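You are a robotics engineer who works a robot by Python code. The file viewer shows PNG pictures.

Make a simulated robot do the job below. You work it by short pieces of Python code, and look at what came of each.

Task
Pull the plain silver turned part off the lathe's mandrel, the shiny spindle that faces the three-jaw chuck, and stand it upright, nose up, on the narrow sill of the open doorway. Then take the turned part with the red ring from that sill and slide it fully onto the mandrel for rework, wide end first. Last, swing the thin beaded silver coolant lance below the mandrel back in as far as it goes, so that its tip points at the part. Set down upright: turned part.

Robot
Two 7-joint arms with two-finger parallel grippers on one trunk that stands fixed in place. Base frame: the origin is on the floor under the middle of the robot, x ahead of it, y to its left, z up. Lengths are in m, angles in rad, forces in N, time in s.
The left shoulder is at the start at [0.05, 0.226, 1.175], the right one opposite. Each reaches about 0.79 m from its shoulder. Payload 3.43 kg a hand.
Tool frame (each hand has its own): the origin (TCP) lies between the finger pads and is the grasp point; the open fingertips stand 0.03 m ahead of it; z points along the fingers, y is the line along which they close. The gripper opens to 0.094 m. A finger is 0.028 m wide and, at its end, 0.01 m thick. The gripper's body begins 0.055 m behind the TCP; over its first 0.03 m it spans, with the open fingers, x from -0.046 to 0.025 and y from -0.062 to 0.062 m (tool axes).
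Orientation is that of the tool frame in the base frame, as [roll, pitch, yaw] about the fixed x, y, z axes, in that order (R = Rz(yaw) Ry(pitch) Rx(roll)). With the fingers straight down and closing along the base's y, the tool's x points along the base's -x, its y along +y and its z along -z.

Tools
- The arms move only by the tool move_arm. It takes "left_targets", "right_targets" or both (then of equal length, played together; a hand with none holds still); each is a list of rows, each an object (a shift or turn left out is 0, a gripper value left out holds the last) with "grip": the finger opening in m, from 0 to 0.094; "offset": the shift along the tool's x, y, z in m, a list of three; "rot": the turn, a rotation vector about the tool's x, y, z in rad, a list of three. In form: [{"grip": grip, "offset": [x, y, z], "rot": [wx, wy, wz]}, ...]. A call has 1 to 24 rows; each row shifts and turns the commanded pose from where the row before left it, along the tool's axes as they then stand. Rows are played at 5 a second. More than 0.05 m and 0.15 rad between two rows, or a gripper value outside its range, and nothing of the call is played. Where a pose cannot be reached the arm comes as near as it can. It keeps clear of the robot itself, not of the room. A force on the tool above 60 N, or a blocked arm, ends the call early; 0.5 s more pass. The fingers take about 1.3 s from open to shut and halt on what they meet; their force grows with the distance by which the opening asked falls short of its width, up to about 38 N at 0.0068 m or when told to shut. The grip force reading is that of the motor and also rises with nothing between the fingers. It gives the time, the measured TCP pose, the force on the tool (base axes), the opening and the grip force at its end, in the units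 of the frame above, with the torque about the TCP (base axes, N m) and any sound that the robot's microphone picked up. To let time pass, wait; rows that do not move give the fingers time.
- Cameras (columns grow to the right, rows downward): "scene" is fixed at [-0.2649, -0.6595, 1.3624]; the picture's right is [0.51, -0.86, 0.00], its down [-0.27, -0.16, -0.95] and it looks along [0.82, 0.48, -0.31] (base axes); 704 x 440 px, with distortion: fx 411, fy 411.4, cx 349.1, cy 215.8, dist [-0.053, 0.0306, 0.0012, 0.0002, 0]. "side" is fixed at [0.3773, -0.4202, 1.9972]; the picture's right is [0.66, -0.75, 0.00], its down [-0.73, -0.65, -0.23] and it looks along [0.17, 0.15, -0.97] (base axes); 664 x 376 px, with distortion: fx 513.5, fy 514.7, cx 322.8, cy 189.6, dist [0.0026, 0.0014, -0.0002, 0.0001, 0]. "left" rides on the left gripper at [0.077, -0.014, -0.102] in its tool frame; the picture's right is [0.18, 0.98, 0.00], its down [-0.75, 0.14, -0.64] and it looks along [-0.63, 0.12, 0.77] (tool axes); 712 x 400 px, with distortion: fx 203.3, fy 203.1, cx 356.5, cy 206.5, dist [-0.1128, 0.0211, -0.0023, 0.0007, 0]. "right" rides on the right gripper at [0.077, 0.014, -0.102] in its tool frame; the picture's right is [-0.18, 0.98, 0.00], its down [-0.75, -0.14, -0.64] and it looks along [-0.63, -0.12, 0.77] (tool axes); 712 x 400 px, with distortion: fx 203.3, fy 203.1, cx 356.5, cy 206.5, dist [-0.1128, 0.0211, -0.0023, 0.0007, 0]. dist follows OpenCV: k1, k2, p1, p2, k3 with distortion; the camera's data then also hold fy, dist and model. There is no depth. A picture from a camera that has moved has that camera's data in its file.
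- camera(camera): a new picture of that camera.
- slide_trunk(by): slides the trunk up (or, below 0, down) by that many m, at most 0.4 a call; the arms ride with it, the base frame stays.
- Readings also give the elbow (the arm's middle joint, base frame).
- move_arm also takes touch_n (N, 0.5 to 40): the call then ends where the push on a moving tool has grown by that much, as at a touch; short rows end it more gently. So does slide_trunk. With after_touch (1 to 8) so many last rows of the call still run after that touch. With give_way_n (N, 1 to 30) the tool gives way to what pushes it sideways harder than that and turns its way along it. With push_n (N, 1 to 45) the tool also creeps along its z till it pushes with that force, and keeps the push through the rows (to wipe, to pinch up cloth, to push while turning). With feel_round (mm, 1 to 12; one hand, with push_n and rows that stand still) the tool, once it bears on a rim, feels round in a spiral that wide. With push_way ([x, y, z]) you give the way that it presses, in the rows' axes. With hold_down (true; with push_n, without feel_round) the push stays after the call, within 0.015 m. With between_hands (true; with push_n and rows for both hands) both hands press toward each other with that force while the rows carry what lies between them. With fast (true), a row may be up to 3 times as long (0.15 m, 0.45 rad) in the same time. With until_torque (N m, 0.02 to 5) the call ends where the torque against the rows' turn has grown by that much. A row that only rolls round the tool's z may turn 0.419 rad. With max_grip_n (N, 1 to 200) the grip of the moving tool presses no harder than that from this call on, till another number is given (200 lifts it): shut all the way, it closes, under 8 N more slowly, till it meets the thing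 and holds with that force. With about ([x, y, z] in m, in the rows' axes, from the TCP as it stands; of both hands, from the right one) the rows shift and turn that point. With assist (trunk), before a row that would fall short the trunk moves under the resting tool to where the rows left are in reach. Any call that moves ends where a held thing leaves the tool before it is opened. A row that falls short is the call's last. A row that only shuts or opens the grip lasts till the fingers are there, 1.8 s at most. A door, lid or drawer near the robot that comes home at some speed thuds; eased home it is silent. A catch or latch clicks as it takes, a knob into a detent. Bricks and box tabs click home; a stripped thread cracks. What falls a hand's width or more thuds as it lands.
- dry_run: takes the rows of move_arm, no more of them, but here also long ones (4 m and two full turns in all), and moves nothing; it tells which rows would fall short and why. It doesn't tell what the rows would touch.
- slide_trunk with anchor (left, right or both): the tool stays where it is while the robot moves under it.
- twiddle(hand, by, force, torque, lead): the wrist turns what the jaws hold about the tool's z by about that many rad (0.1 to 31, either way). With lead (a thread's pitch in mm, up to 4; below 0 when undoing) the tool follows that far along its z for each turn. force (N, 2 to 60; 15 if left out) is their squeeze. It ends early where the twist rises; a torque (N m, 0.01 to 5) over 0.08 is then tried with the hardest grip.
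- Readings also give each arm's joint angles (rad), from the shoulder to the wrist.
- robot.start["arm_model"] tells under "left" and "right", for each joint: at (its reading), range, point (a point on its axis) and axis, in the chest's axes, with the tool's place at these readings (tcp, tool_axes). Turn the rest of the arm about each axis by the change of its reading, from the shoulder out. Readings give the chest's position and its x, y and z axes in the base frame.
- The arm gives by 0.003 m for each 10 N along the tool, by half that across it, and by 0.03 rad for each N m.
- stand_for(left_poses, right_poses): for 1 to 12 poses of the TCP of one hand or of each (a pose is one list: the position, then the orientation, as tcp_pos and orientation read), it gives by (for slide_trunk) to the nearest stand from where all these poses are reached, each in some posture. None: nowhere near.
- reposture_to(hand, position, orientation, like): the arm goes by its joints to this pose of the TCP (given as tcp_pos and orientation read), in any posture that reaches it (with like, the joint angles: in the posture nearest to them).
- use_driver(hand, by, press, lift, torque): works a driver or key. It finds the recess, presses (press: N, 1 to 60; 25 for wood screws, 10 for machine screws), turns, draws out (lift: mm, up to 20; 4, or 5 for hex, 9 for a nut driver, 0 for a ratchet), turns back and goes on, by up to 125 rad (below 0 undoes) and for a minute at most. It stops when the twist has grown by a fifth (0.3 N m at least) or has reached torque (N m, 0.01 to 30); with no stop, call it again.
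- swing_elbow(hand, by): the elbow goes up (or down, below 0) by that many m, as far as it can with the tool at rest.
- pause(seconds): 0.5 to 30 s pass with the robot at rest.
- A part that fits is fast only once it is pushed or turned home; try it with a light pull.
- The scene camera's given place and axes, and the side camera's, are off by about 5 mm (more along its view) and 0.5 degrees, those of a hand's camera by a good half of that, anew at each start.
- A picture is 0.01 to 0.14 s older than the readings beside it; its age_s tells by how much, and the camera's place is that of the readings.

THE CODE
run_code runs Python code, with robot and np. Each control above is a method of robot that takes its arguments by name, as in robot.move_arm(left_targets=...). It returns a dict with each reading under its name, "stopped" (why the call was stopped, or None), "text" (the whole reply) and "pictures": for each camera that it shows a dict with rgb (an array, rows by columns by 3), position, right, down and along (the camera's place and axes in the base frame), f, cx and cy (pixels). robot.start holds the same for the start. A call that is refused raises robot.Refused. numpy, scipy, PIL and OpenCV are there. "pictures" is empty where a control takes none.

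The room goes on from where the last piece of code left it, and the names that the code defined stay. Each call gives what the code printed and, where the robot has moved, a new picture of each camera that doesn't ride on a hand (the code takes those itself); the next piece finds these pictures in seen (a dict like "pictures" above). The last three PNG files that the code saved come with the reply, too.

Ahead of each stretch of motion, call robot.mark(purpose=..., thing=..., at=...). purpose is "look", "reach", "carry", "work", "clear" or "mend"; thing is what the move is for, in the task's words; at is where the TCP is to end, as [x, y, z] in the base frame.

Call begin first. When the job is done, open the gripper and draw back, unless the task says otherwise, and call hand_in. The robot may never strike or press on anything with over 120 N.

Request:
begin()

```text
The code runs in /workdir/runs/start0.
clock: 0.0
left_tcp_pos: [0.3414, -0.0522, 1.309]
left_orientation: [-3.141, -0.002, -3.141]
left_wrist_force: [0.8, 0.7, 0.9]
left_ft_torque: [-0.02, 0.01, 0.04]
left_width: 0.0938
left_grasp_force: 0.1
left_joint angles: [2.232, -0.003, -1.304, 1.194, 2.149, -2.002, 1.421]
left_elbow: [0.2868, 0.2076, 1.3659]
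right_tcp_pos: [0.2181, -0.2686, 1.2871]
right_orientation: [3.142, -0.001, 3.141]
right_wrist_force: [-0.2, 0.5, -0.7]
right_ft_torque: [0.02, 0.0, 0.0]
right_width: 0.094
right_grasp_force: 0.0
right_joint angles: [0.248, 2.241, 0.62, 2.035, -0.522, 1.88, -2.356]
right_elbow: [0.0166, -0.4576, 1.372]
trunk travel left (down, up): [-0.203, 0.064]
chest position: [-0.0002, -0.0004, 1.1755]
chest axes: [[1.0, -0.0002, 0.0], [0.0002, 1.0, 0.0], [0.0, 0.0, 1.0]]
at 0 s; pictures: scene, side
```

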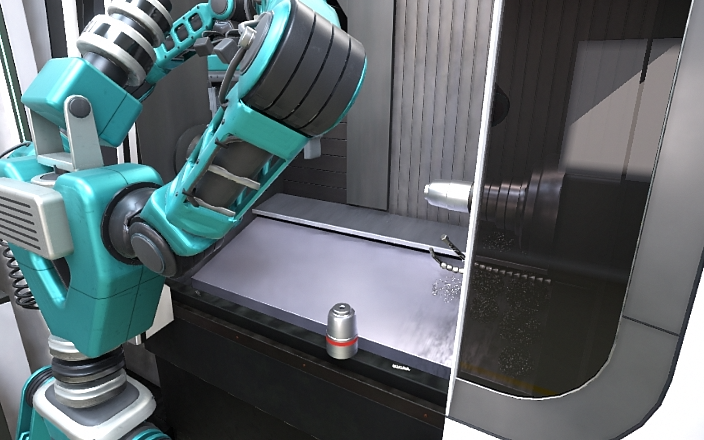

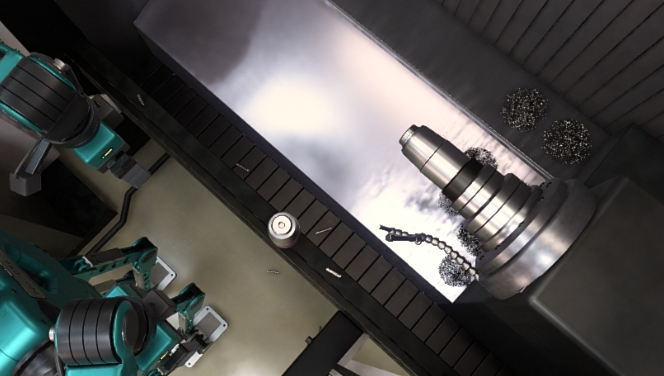

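```python
import cv2, json
from PIL import Image
print(robot.start.keys())
print(robot.start['arm_model'])
P={}
for c in ['scene','side','left','right']:
    r=robot.camera(camera=c)
    P[c]=r['pictures'][c]
    print(c,{k:v for k,v in P[c].items() if k!='rgb'})
def save(p,name,box=None,s=2):
    im=Image.fromarray(np.asarray(p['rgb']).astype(np.uint8))
    if box: im=im.crop(box)
    im=im.resize((int(im.width*s),int(im.height*s)),Image.BICUBIC); im.save(name)
save(P['left'],'l.png');save(P['right'],'r.png');save(P['scene'],'s.png')
```

```text
dict_keys(['stopped', 'text', 'clock', 'left_tcp_pos', 'left_orientation', 'left_wrist_force', 'left_ft_torque', 'left_width', 'left_grasp_force', 'left_joint angles', 'left_elbow', 'right_tcp_pos', 'right_orientation', 'right_wrist_force', 'right_ft_torque', 'right_width', 'right_grasp_force', 'right_joint angles', 'right_elbow', 'trunk travel left (down, up)', 'chest position', 'chest axes', 'pictures', 'arm_model'])
{'left': {'at': [2.23175, -0.00401, -1.30428, 1.19468, 2.14833, -2.00119, 1.4207], 'range': [[-1.15192, 2.96706], [-0.40143, 2.56563], [-2.56563, 2.56563], [0.03491, 2.51327], [-2.86234, 2.86234], [-2.00713, 2.00713], [-3.00197, 3.00197]], 'point': [[0.05, 0.1612, 0.0], [0.05, 0.2256, 0.0], [0.1219, 0.2252, 0.0559], [0.2865, 0.2051, 0.1906], [0.3153, 0.1276, 0.2397], [0.3426, -0.0521, 0.323], [0.3426, -0.0521, 0.268]], 'axis': [[0.0, -1.0, 0.0], [-0.6139, 0.0, 0.7894], [-0.7894, 0.0041, -0.6139], [0.5914, -0.2634, -0.7622], [-0.1368, 0.8987, -0.4166], [-0.9887, -0.15, 0.0009], [0.001, -0.0005, 1.0]], 'slides': [False, False, False, False, False, False, False], 'tcp': [0.3424, -0.052, 0.133], 'tool_axes': [[-1.0, -0.0004, 0.001], [-0.0004, 1.0, 0.0005], [-0.001, 0.0005, -1.0]]}, 'right': {'at': [0.24819, 2.2417, 0.62012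, 2.03436, -0.5222, 1.87937, -2.35619], 'range': [[-1.15192, 2.96706], [-0.40143, 2.56563], [-2.56563, 2.56563], [0.03491, 2.51327], [-2.86234, 2.86234], [-2.00713, 2.00713], [-3.00197, 3.00197]], 'point': [[0.05, -0.1612, 0.0], [0.05, -0.2256, 0.0], [0.0361, -0.297, 0.0549], [0.0171, -0.4563, 0.1959], [0.0839, -0.4038, 0.241], [0.2186, -0.2692, 0.3018], [0.2186, -0.2692, 0.2468]], 'axis': [[0.0, -1.0, 0.0], [-0.9694, 0.0, -0.2457], [-0.1527, -0.7833, 0.6027], [-0.7199, 0.506, 0.4751], [0.6739, 0.6733, 0.3041], [-0.7068, 0.7074, 0.0], [0.0003, 0.0002, -1.0]], 'slides': [False, False, False, False, False, False, False], 'tcp': [0.2186, -0.2691, 0.1118], 'tool_axes': [[-1.0, 0.0004, -0.0003], [0.0004, 1.0, 0.0002], [0.0003, 0.0002, -1.0]]}}
scene {'position': array([-0.2649, -0.6595,  1.3624]), 'right': array([ 0.509 , -0.8608,  0.    ]), 'down': array([-0.2663, -0.1575, -0.9509]), 'along': array([ 0.8185,  0.484 , -0.3094]), 'f': 411.0, 'cx': 349.1, 'cy': 215.8, 'fy': 411.4, 'dist': array([-0.053 ,  0.0306,  0.0012,  0.0002,  0.    ]), 'model': 'radial', 'age_s': 0.083}
side {'position': array([ 0.3773, -0.4202,  1.9972]), 'right': array([ 0.6636, -0.7481,  0.    ]), 'down': array([-0.7286, -0.6462, -0.2269]), 'along': array([ 0.1698,  0.1506, -0.9739]), 'f': 513.5, 'cx': 322.8, 'cy': 189.6, 'fy': 514.7, 'dist': array([ 0.0026,  0.0014, -0.0002,  0.0001,  0.    ]), 'model': 'radial', 'age_s': 0.098}
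left {'position': array([ 0.2644, -0.0671,  1.4104]), 'right': array([-0.1842,  0.9829,  0.002 ]), 'down': array([0.7546, 0.1401, 0.641 ]), 'along': array([ 0.6298,  0.1196, -0.7675]), 'f': 203.3, 'cx': 356.5, 'cy': 206.5, 'fy': 203.1, 'dist': array([-0.1128,  0.0211, -0.0023,  0.0007,  0.    ]), 'model': 'radial', 'age_s': 0.024}
right {'position': array([ 0.1424, -0.2551,  1.3899]), 'right': array([ 1.857e-01,  9.826e-01, -1.000e-04]), 'down': array([ 0.7535, -0.1424,  0.6419]), 'along': array([ 0.6306, -0.1192, -0.7669]), 'f': 203.3, 'cx': 356.5, 'cy': 206.5, 'fy': 203.1, 'dist': array([-0.1128,  0.0211, -0.0023,  0.0007,  0.    ]), 'model': 'radial', 'age_s': 0.043}
at 0 s; pictures: l.png, r.png, s.png
```

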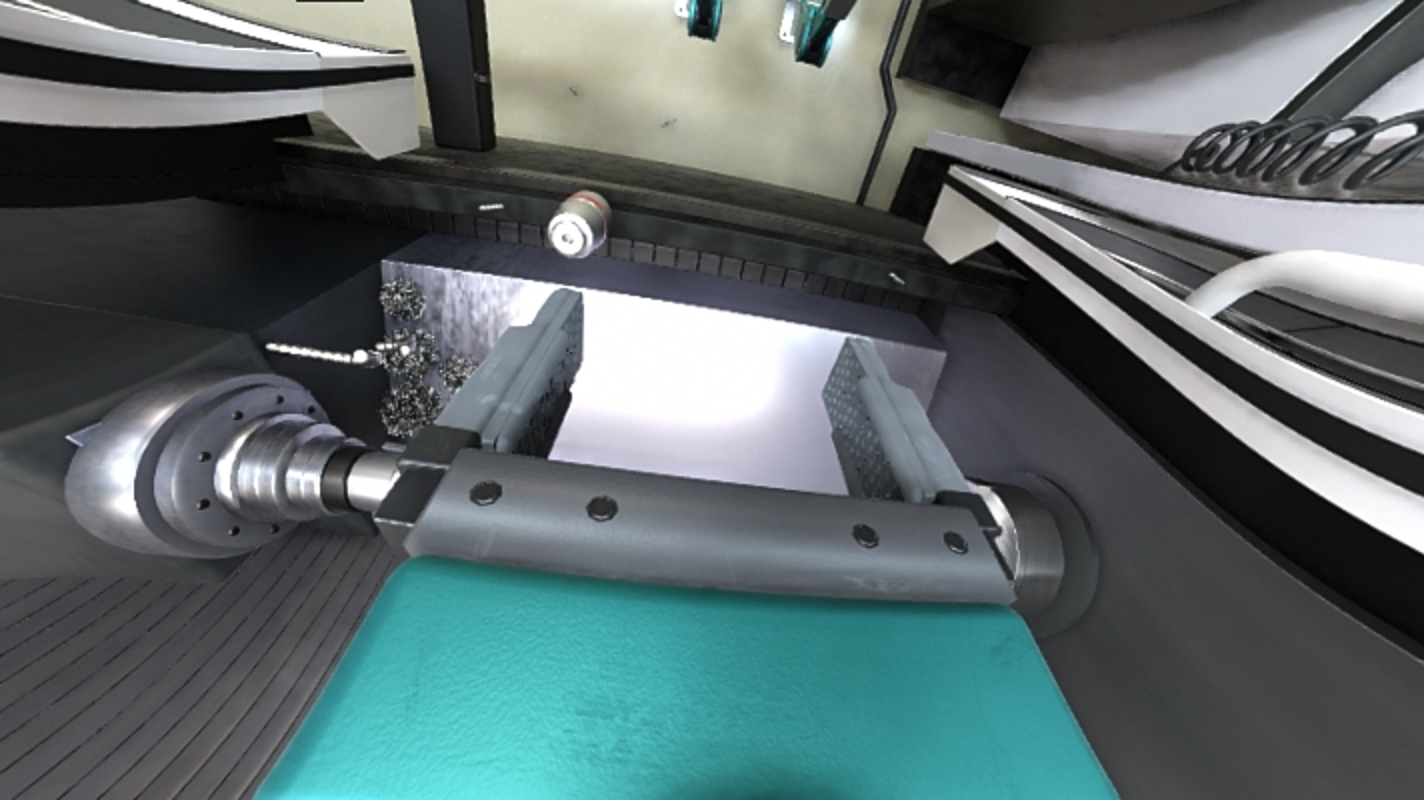

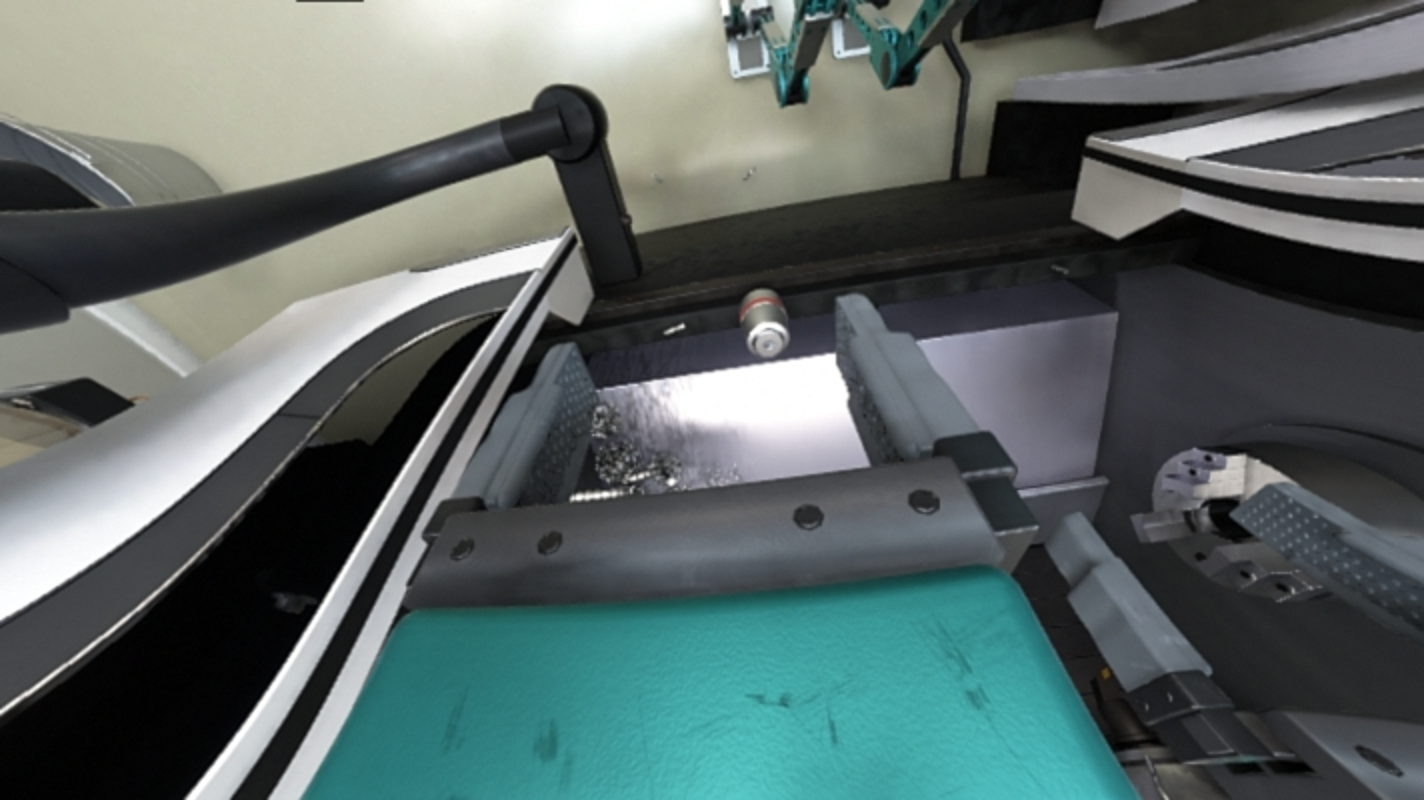

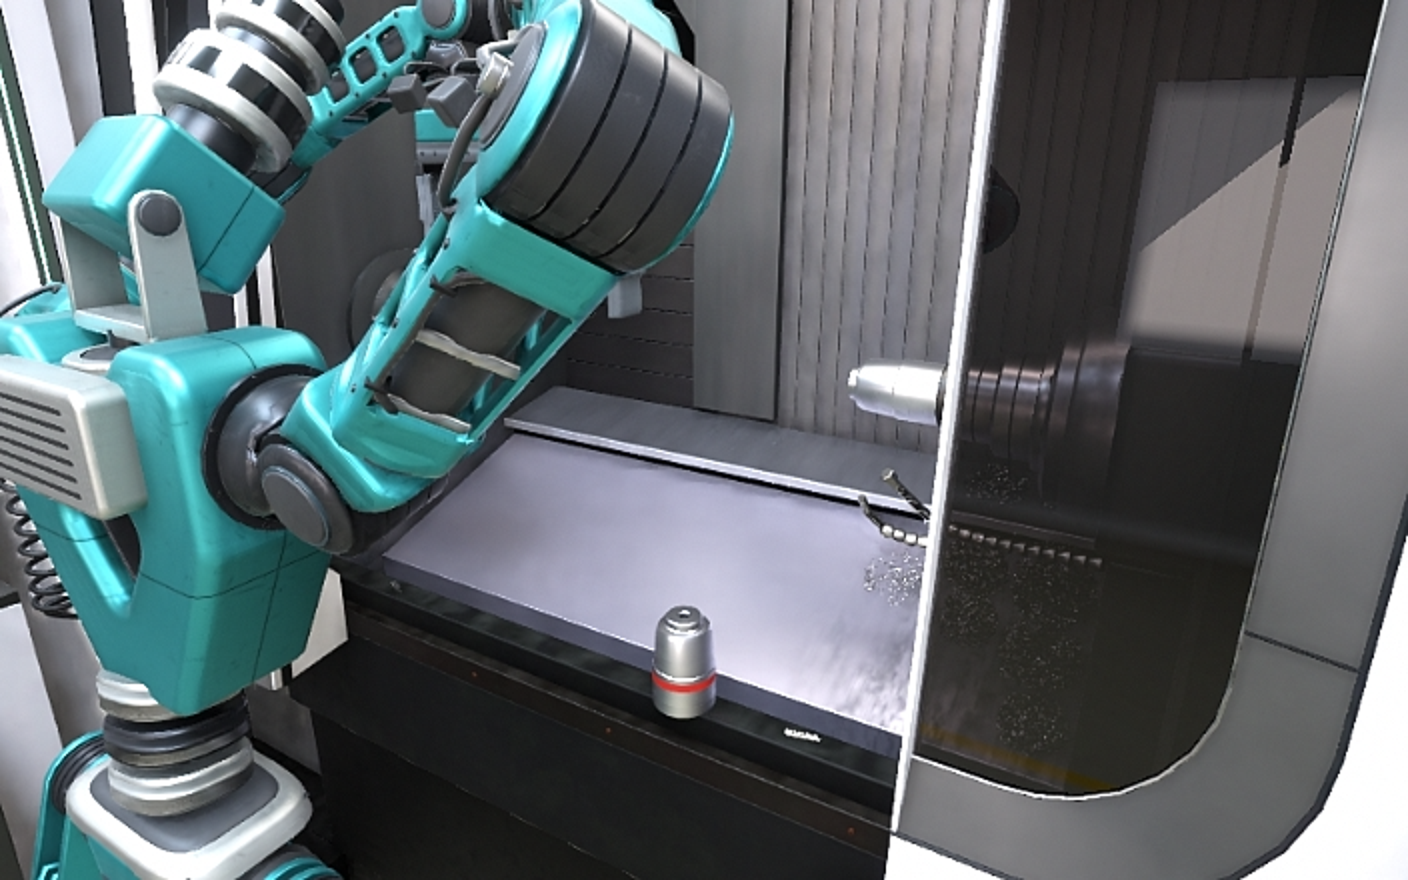

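```python
def grid(p,name,box,s,step=10,gamma=1.0):
    a=np.asarray(p['rgb']).astype(np.float32)
    a=(255*(a/255)**gamma).astype(np.uint8)
    x0,y0,x1,y1=box
    im=cv2.resize(a[y0:y1,x0:x1],None,fx=s,fy=s,interpolation=cv2.INTER_CUBIC)
    for x in range((x0//step+1)*step,x1,step):
        X=int((x-x0+0.5)*s); cv2.line(im,(X,0),(X,8),(255,255,0),1); cv2.putText(im,str(x),(X-12,20),0,0.35,(255,255,0),1)
        for y in range((y0//step+1)*step,y1,step):
            cv2.circle(im,(X,int((y-y0+0.5)*s)),1,(0,255,0),-1)
    for y in range((y0//step+1)*step,y1,step):
        Y=int((y-y0+0.5)*s); cv2.line(im,(0,Y),(8,Y),(255,255,0),1); cv2.putText(im,str(y),(10,Y+4),0,0.35,(255,255,0),1)
    Image.fromarray(im).save(name)
grid(P['side'],'a.png',(360,100,580,310),5)
grid(P['scene'],'b.png',(400,150,590,300),6,gamma=0.7)
grid(P['side'],'c.png',(0,0,664,376),2,step=50,gamma=0.6)
```

```text
at 0 s; pictures: a.png, b.png, c.png
```

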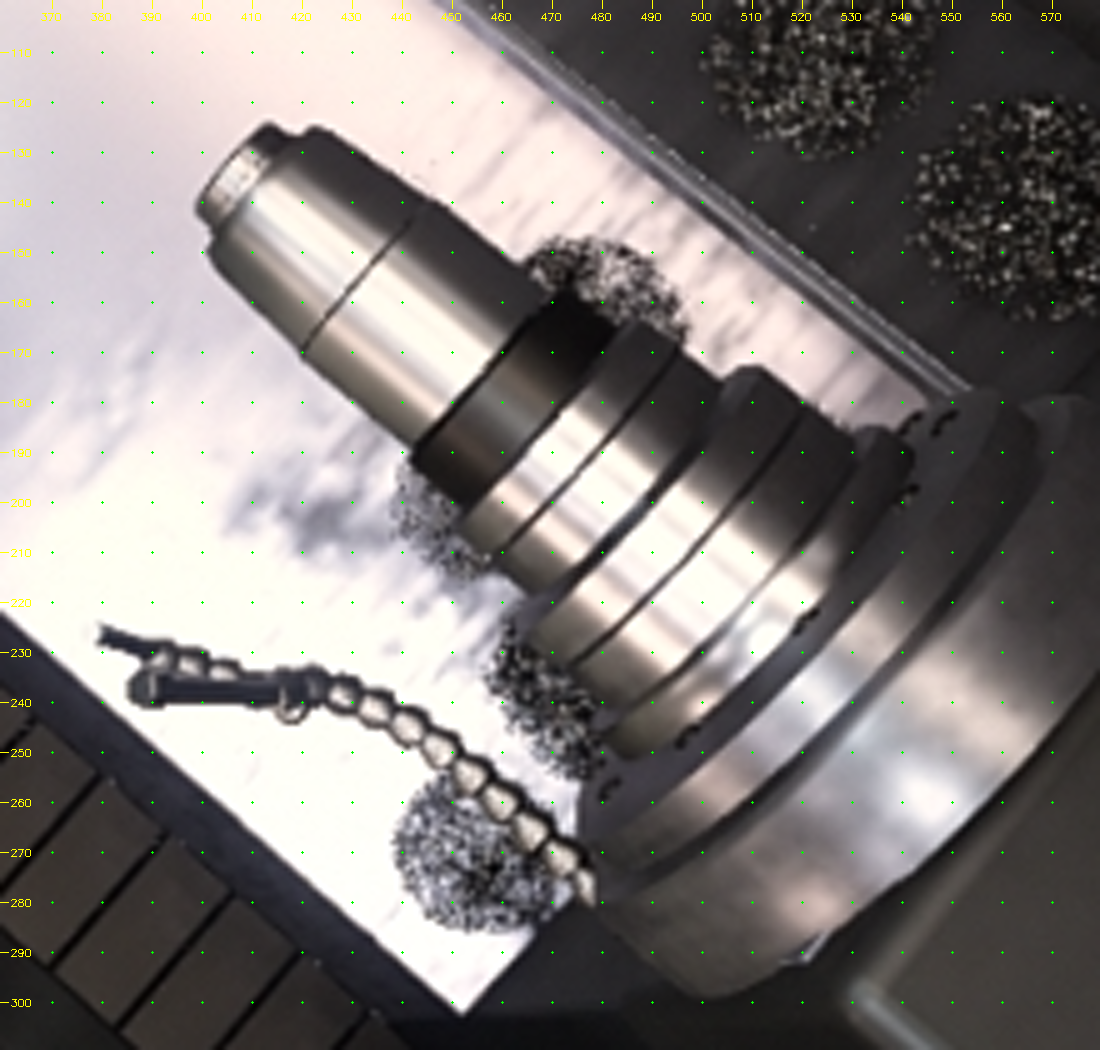

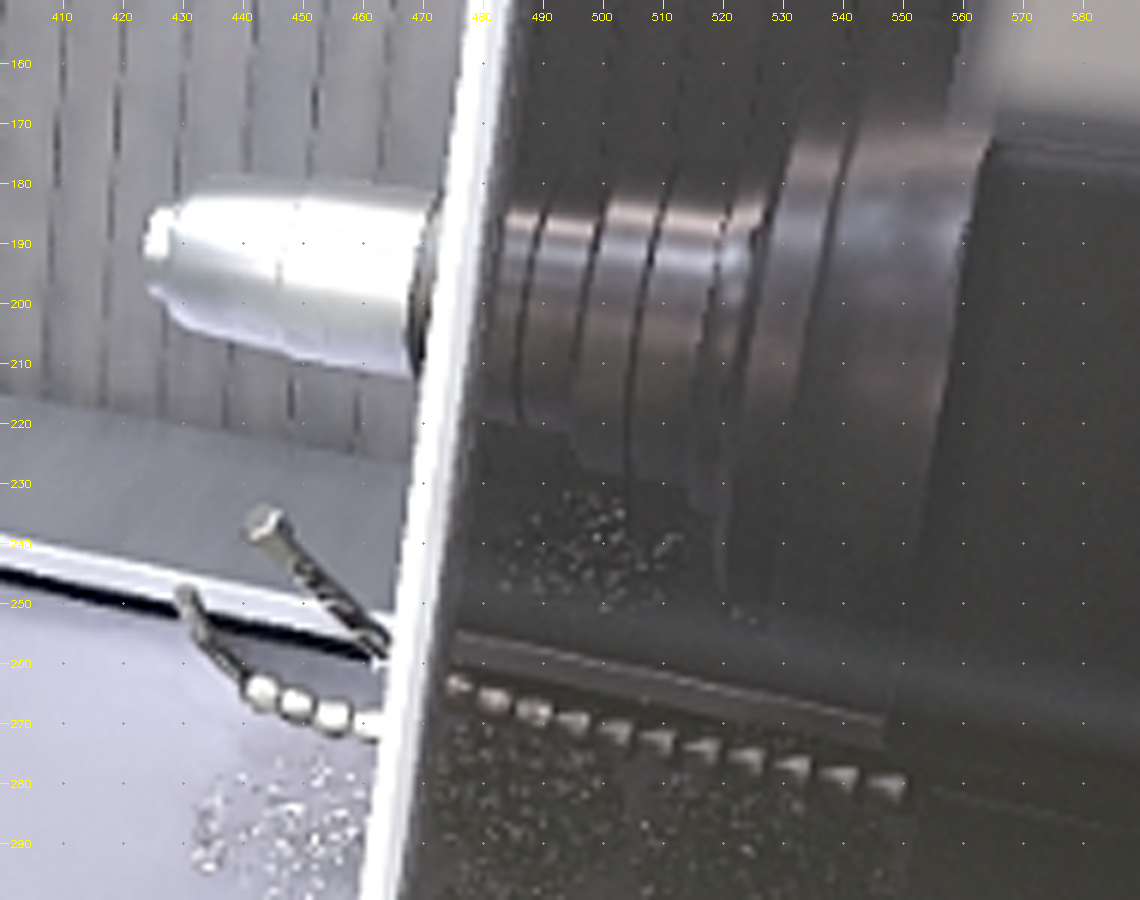

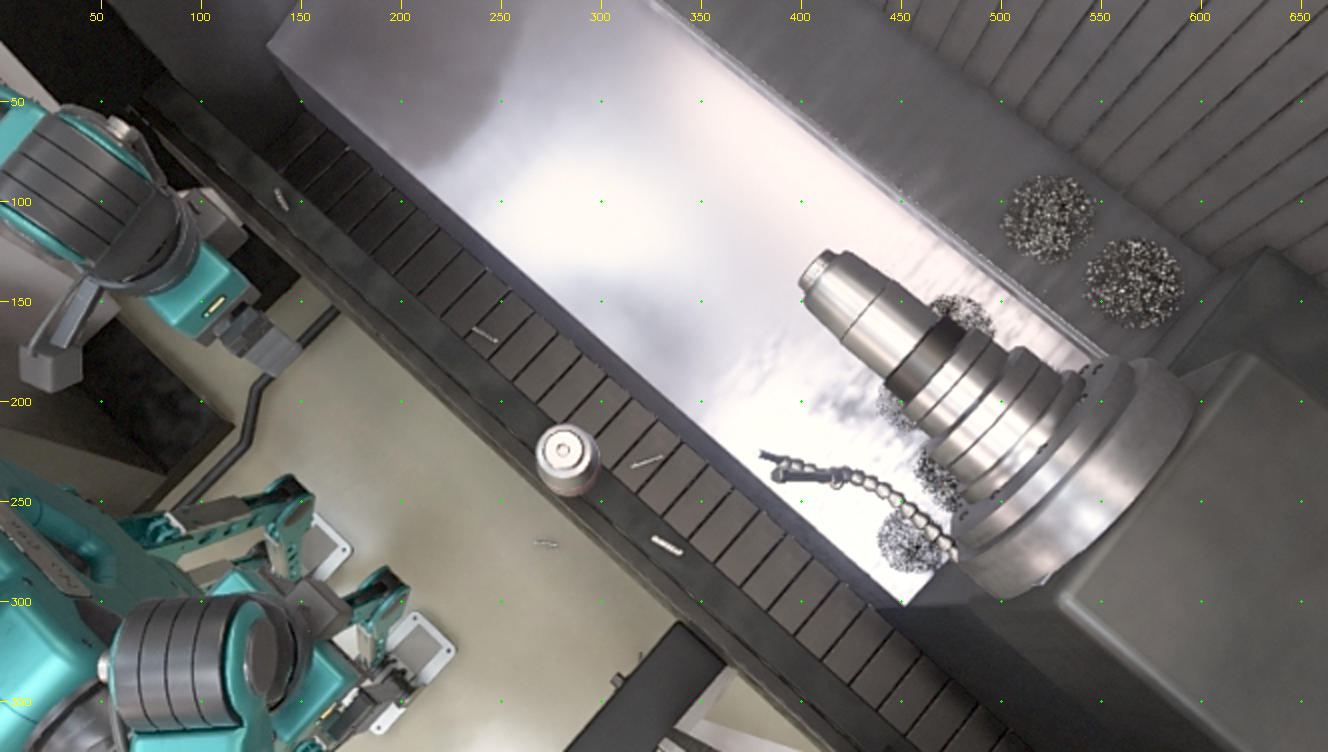

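```python
def cat(names,out):
    ims=[Image.open(n) for n in names]
    W=sum(i.width for i in ims);H=max(i.height for i in ims)
    o=Image.new('RGB',(W,H));x=0
    for i in ims: o.paste(i,(x,0));x+=i.width
    o.save(out)
import os
grid(P['side'],'t1.png',(255,200,315,260),9,gamma=0.8)
grid(P['scene'],'t2.png',(310,295,375,370),9,gamma=0.8)
grid(P['left'],'t3.png',(260,85,320,140),9,gamma=0.8)
grid(P['right'],'t4.png',(355,135,410,190),9,gamma=0.8)
cat(['t1.png','t2.png'],'a.png');cat(['t3.png','t4.png'],'b.png')
grid(P['left'],'c.png',(20,120,260,300),5,gamma=0.8)
```

```text
at 0 s; pictures: a.png, b.png, c.png
```

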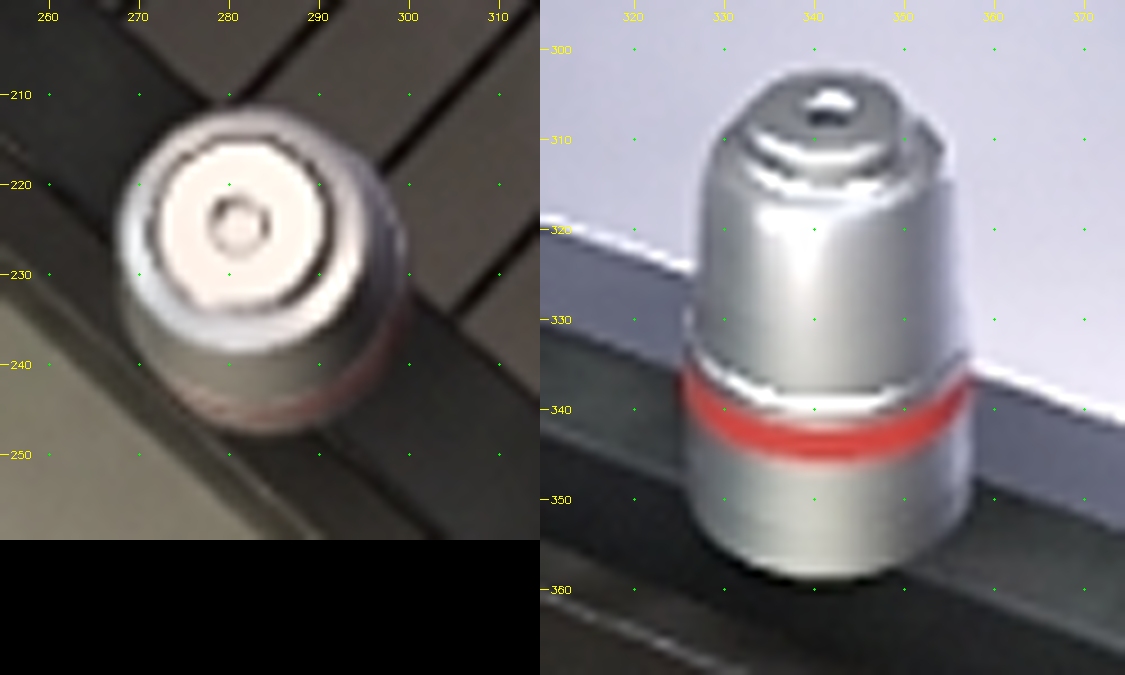

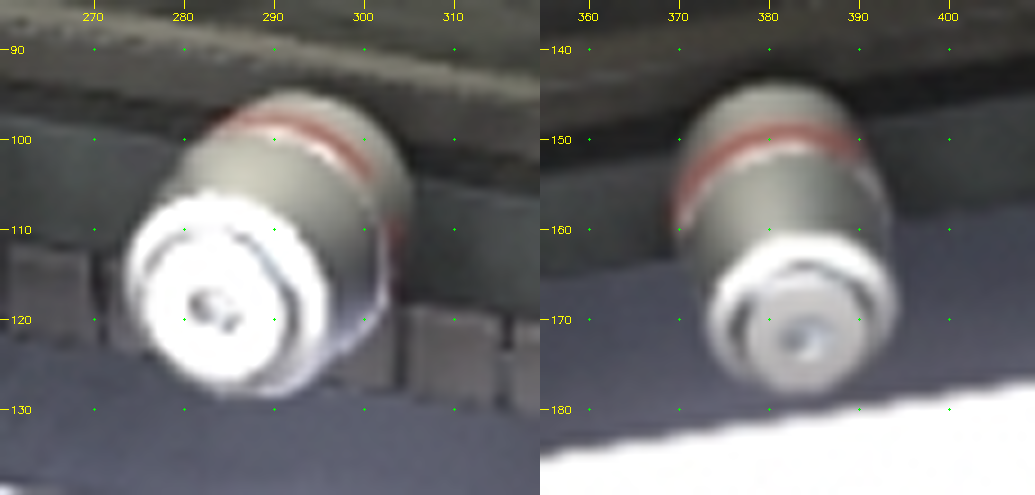

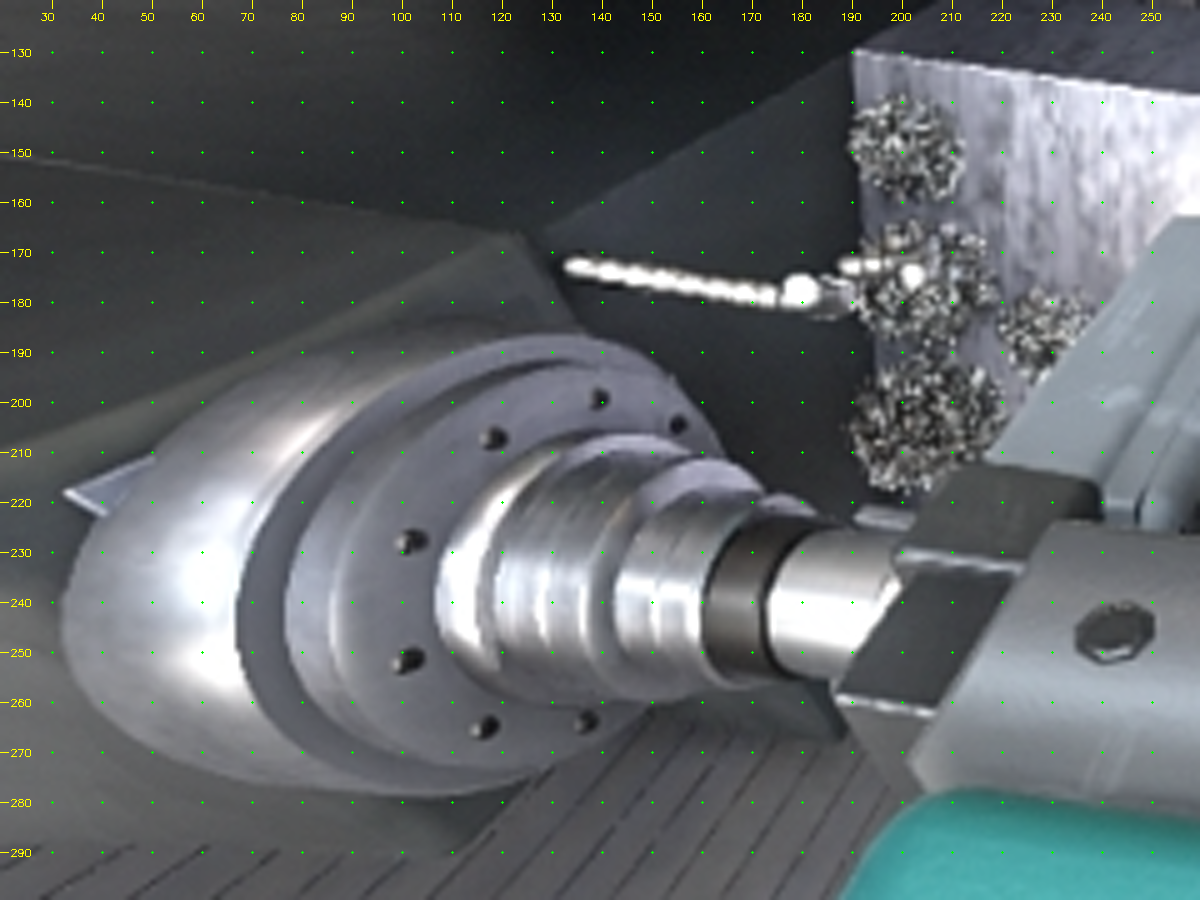

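```python
from scipy.spatial.transform import Rotation as Rot
from scipy.optimize import least_squares
np.set_printoptions(precision=4,suppress=True,linewidth=150)
def Kd(p): return np.array([[p['f'],0,p['cx']],[0,p.get('fy',p['f']),p['cy']],[0,0,1.]]),np.array(p['dist'],float)
def Rc(p):
    M=np.array([p['right'],p['down'],p['along']],float).T
    u,s,vt=np.linalg.svd(M);return u@vt
def ray(p,uv):
    K,d=Kd(p)
    n=cv2.undistortPointsIter(np.array([[uv]],float),K,d,None,None,(3,100,1e-10))[0,0]
    v=Rc(p)@np.array([n[0],n[1],1]);return np.array(p['position'],float),v/np.linalg.norm(v)
def proj(p,X):
    X=np.atleast_2d(X).astype(float);K,d=Kd(p)
    c=(X-p['position'])@Rc(p)
    return cv2.projectPoints(c,np.zeros(3),np.zeros(3),K,d)[0][:,0]
def tri(obs,v=True):
    A=np.zeros((3,3));b=np.zeros(3)
    for p,uv in obs:
        o,d=ray(p,uv);M=np.eye(3)-np.outer(d,d);A+=M;b+=M@o
    X=np.linalg.solve(A,b)
    if v: print(X,[ (proj(p,X)[0]-uv).round(1) for p,uv in obs])
    return X
def onp(p,uv,ax,val):
    o,d=ray(p,uv);return o+d*(val-o[ax])/d[ax]
S,D,L,R_=P['scene'],P['side'],P['left'],P['right']
print('red top');tri([(S,(341.6,306.6)),(D,(281.2,224.5)),(L,(283.3,119)),(R_,(384.2,172.3))])
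tri([(S,(341.6,306.6)),(D,(281.2,224.5))]);tri([(L,(283.3,119)),(R_,(384.2,172.3))])
print('silver nose');tri([(S,(426,191.5)),(D,(405.8,132.5))])
print('silver base');tri([(S,(470.5,196.5)),(D,(456,172.5))])
print('chip on sill');tri([(S,(401,367.5)),(D,(333.5,272.5)),(L,(245.5,103.5)),(R_,(337,164.5))])
print('chip2 on sill');tri([(D,(140.5,99.5)),(L,(448,138.7)),(R_,(529.5,134.3))])
print('lance knob');tri([(S,(443.5,237)),(D,(388.5,237.5)),(L,(202,174.5))])
print('lance knob');tri([(S,(443.5,237)),(D,(388.5,237.5)),(L,(180,177.5))])
print('lance tip');tri([(S,(430,248)),(D,(380,226.5))])
print('lance base');tri([(S,(550,281)),(L,(133,172.5))])
```

```text
red top
[ 0.4508 -0.2266  0.8714] [array([ 3.9, -0.6]), array([-1.7, -0.1]), array([-0.5,  0.3]), array([ 1.6, -1.7])]
[ 0.4505 -0.2236  0.8683] [array([2.7, 0.3]), array([-2.7, -0.7])]
[ 0.455  -0.2295  0.8662] [array([-1. ,  1.1]), array([ 0.6, -1.2])]
silver nose
[ 0.7144 -0.3174  1.0967] [array([2.8, 0.1]), array([-3.6, -1.3])]
silver base
[ 0.7145 -0.4326  1.1003] [array([ 3.5, -0.2]), array([-4.4, -1.8])]
chip on sill
[ 0.4575 -0.3782  0.7588] [array([ 4.2, -0.8]), array([-1.6, -0.9]), array([-0.7, -0.2]), array([ 1.4, -1.5])]
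chip2 on sill
[0.4588 0.2834 0.7528] [array([0.1, 0.5]), array([-1.1,  1.3]), array([ 1.2, -1.4])]
lance knob
[ 0.5654 -0.4081  1.0223] [array([-1.1,  7.2]), array([-5.2, -7.9]), array([-9.9,  2.5])]
lance knob
[ 0.5541 -0.4194  1.0452] [array([3., 0.]), array([-3.1, -1.3]), array([ 0., -0.])]
lance tip
[ 0.565  -0.3904  1.0094] [array([4.3, 0.1]), array([-4.6, -1.8])]
lance base
[ 0.6187 -0.6322  0.9686] [array([ 0.9, -1.2]), array([ 1. , -0.8])]
at 0 s; pictures: none, as the robot has not moved
```

```python
grid(L,'a.png',(120,0,560,200),3,step=20,gamma=0.55)
grid(R_,'b.png',(220,30,640,240),3,step=20,gamma=0.55)
grid(S,'c.png',(100,220,500,440),3,step=20,gamma=0.5)
```

```text
at 0 s; pictures: a.png, b.png, c.png
```

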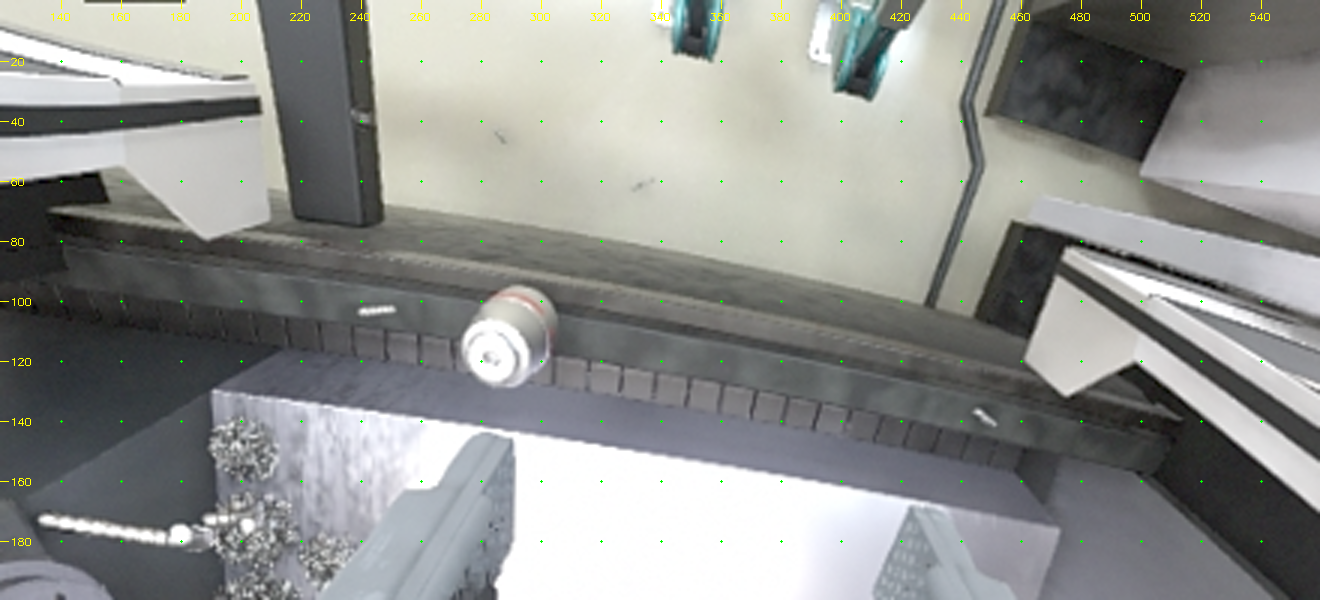

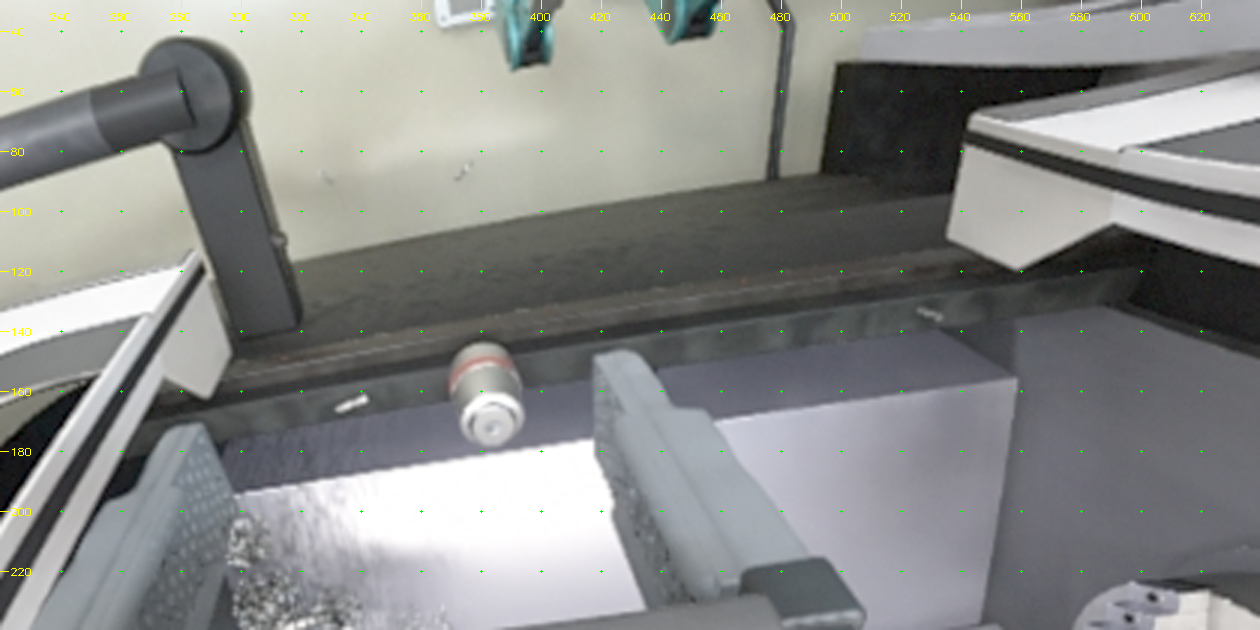

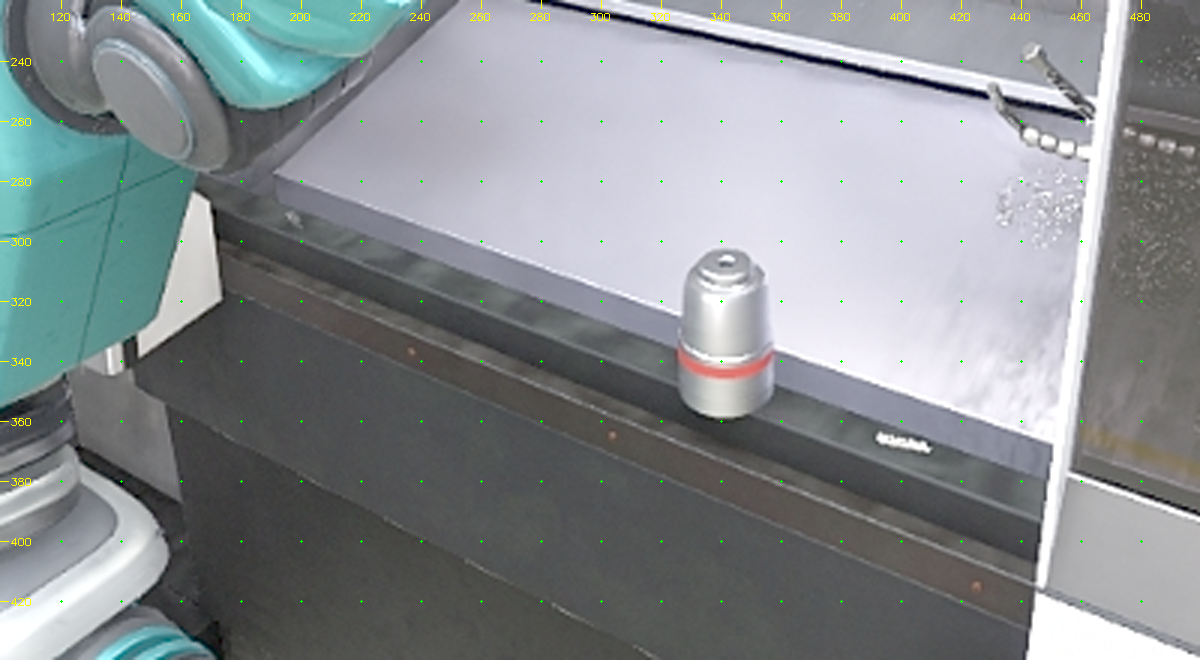

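```python
C0={'S':S,'D':D,'L':L,'R':R_}
pts={
'redtop':{'S':(341.6,306.6),'D':(281.2,224.5),'L':(283.3,119),'R':(384.2,172.3)},
'chip1':{'S':(400.7,367),'D':(333.5,272.5),'L':(245.5,103.2),'R':(337,164.3)},
'chip2':{'S':(197,292),'D':(140.3,99.5),'L':(448,138.7),'R':(529.5,134.3)},
'bedL':{'S':(191,277),'D':(133,22),'L':(472.5,175),'R':(558,155.5)},
'bedR':{'D':(452,303),'L':(190.5,129.5)},
'fl1':{'L':(286.5,45),'R':(328.5,88.5)},
'fl2':{'L':(334,61),'R':(374,86.5),'D':(272.5,271.5)},
'ld1':{'L':(475,131),'R':(559,119)},
'ld2':{'L':(461,119),'R':(535,108)},
'ld3':{'L':(499,121.5),'R':(591.5,104)},
'rd1':{'L':(188.5,79.5),'R':(289.5,162.5)},
'rd2':{'L':(209.5,73),'R':(297,147.5)},
'rd3':{'L':(160,55),'R':(274,153.5)},
'knob':{'S':(443.5,237),'D':(388.5,237.5),'L':(180,177.5)},
'nose':{'S':(426,191.5),'D':(405.8,132.5)},
'ltip':{'S':(430,248),'D':(380,226.5)},
}
def adj(p,x):
    q=dict(p);Rm=Rot.from_rotvec(x[3:6]).as_matrix()@Rc(p)
    q['position']=np.array(p['position'])+x[:3];q['right'],q['down'],q['along']=Rm.T;return q
names=list(pts);cn=list(C0)
X0=np.array([tri([(C0[c],uv) for c,uv in pts[n].items()],False) for n in names])
def res(z):
    r=[];cs={c:adj(C0[c],z[6*i:6*i+6]) for i,c in enumerate(cn)}
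    for i,c in enumerate(cn):
        k=1 if c in 'SD' else 0.6
        r+=list(z[6*i:6*i+3]/(0.004*k))+list(z[6*i+3:6*i+6]/(0.006*k))
    X=z[24:].reshape(-1,3)
    for n,x in zip(names,X):
        for c,uv in pts[n].items(): r+=list((proj(cs[c],x)[0]-uv)/0.6)
    return np.array(r)
sol=least_squares(res,np.r_[np.zeros(24),X0.ravel()],loss='soft_l1')
CA={c:adj(C0[c],sol.x[6*i:6*i+6]) for i,c in enumerate(cn)}
dx={c:sol.x[6*i:6*i+6] for i,c in enumerate(cn)}
print(sol.x[:24].reshape(4,6))
for n in names:
    print(n,end=' ');tri([(CA[c],uv) for c,uv in pts[n].items()])
```

```text
[[ 0.0008 -0.005   0.0006 -0.0095 -0.0002 -0.0058]
 [ 0.0003  0.0015 -0.0019 -0.0014 -0.0019  0.0045]
 [ 0.0011 -0.0003  0.0009  0.0008 -0.0023 -0.0036]
 [-0.0017  0.001  -0.0004  0.0022  0.0028  0.0019]]
redtop [ 0.4555 -0.2288  0.863 ] [array([-0.2, -0.2]), array([ 0.3, -0. ]), array([-0. ,  0.2]), array([-0.1, -0.3])]
chip1 [ 0.4616 -0.3819  0.7501] [array([-0. ,  0.1]), array([ 0. , -0.1]), array([-0.3,  0. ]), array([ 0.2, -0.1])]
chip2 [0.4585 0.2851 0.7516] [array([0.2, 0. ]), array([-0.2, -0.2]), array([-0.3, -0. ]), array([ 0.2, -0.2])]
bedL [0.611  0.5116 0.676 ] [array([-0.2,  0.2]), array([0.1, 0.9]), array([0.3, 0.7]), array([-0.3,  0.1])]
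bedR [ 0.6083 -0.6515  0.6759] [array([ 0. , -0.1]), array([-0., -0.])]
fl1 [ 0.3185 -0.4612 -0.0019] [array([ 0.1, -0.1]), array([-0.1,  0.1])]
fl2 [ 0.3587 -0.1826 -0.0027] [array([-0.1, -0. ]), array([ 0.2, -0.1]), array([ 0.2, -0. ])]
ld1 [0.4072 0.3491 0.7781] [array([-0.1,  0.1]), array([ 0.1, -0.1])]
ld2 [0.4034 0.3486 0.6635] [array([ 0., -0.]), array([-0.,  0.])]
ld3 [0.3506 0.3644 0.842 ] [array([ 0., -0.]), array([-0.1,  0. ])]
rd1 [ 0.4066 -0.5294  0.7834] [array([-0.3,  0.3]), array([ 0.1, -0.3])]
rd2 [ 0.4013 -0.5272  0.6771] [array([-0.,  0.]), array([ 0., -0.])]
rd3 [ 0.3434 -0.5357  0.8493] [array([ 0.5, -0.6]), array([-0.2,  0.6])]
knob [ 0.5585 -0.4247  1.0418] [array([-0.1, -0.1]), array([0.2, 0.2]), array([ 0.1, -0. ])]
nose [ 0.7194 -0.3221  1.0928] [array([-0.1, -0. ]), array([0.1, 0. ])]
ltip [ 0.5699 -0.3958  1.0053] [array([1.2, 0. ]), array([-1.3, -0.5])]
at 0 s; pictures: none, as the robot has not moved
```

```python
S2,D2,L2,R2=CA['S'],CA['D'],CA['L'],CA['R']
def ortho(p,name,o,eu,ev,ur,vr,res=0.0005,gamma=0.7,step=0.02):
    us=np.arange(ur[0],ur[1],res*np.sign(ur[1]-ur[0]));vs=np.arange(vr[0],vr[1],res*np.sign(vr[1]-vr[0]))
    U,V=np.meshgrid(us,vs)
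    X=np.array(o)+U[...,None]*np.array(eu)+V[...,None]*np.array(ev)
    c=(X.reshape(-1,3)-p['position'])@Rc(p);K,d=Kd(p)
    x=c[:,0]/c[:,2];y=c[:,1]/c[:,2];r2=x*x+y*y;k=1+d[0]*r2+d[1]*r2*r2
    xd=x*k+2*d[2]*x*y+d[3]*(r2+2*x*x);yd=y*k+d[2]*(r2+2*y*y)+2*d[3]*x*y
    mu=(K[0,0]*xd+K[0,2]).reshape(U.shape).astype(np.float32);mv=(K[1,1]*yd+K[1,2]).reshape(U.shape).astype(np.float32)
    a=(255*(np.asarray(p['rgb'])/255.)**gamma).astype(np.uint8)
    im=cv2.remap(a,mu,mv,cv2.INTER_CUBIC)
    for u in np.arange(np.ceil(min(ur)/step)*step,max(ur),step):
        i=int(round(abs(u-ur[0])/res));cv2.putText(im,'%.0f'%(u*1000),(i-12,12),0,0.33,(255,255,0),1)
        for v in np.arange(np.ceil(min(vr)/step)*step,max(vr),step):
            j=int(round(abs(v-vr[0])/res));cv2.circle(im,(i,j),1,(0,255,0),-1);cv2.putText(im,'%.0f'%(v*1000),(2,j+4),0,0.33,(255,255,0),1)
    Image.fromarray(im).save(name);return im
ex,ey,ez=np.eye(3)
def vcat(names,out):
    ims=[Image.open(n) for n in names]
    W=max(i.width for i in ims);H=sum(i.height for i in ims)
    o=Image.new('RGB',(W,H));x=0
    for i in ims: o.paste(i,(0,x));x+=i.height
    o.save(out)
for i,p in enumerate([S2,D2,L2,R2]): ortho(p,f't{i}.png',[0,0,0.748],ey,ex,(0.35,-0.55),(0.53,0.38),res=0.0006,gamma=0.5)
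vcat([f't{i}.png' for i in range(4)],'a.png')
ortho(D2,'b.png',[0,0,1.093],ey,ex,(-0.28,-0.68),(0.82,0.52),res=0.0003,gamma=0.8)
ortho(S2,'c.png',[0.72,0,0],ey,ez,(-0.28,-0.68),(1.2,0.9),res=0.0003,gamma=0.8)
```

```text
at 0 s; pictures: a.png, b.png, c.png
```

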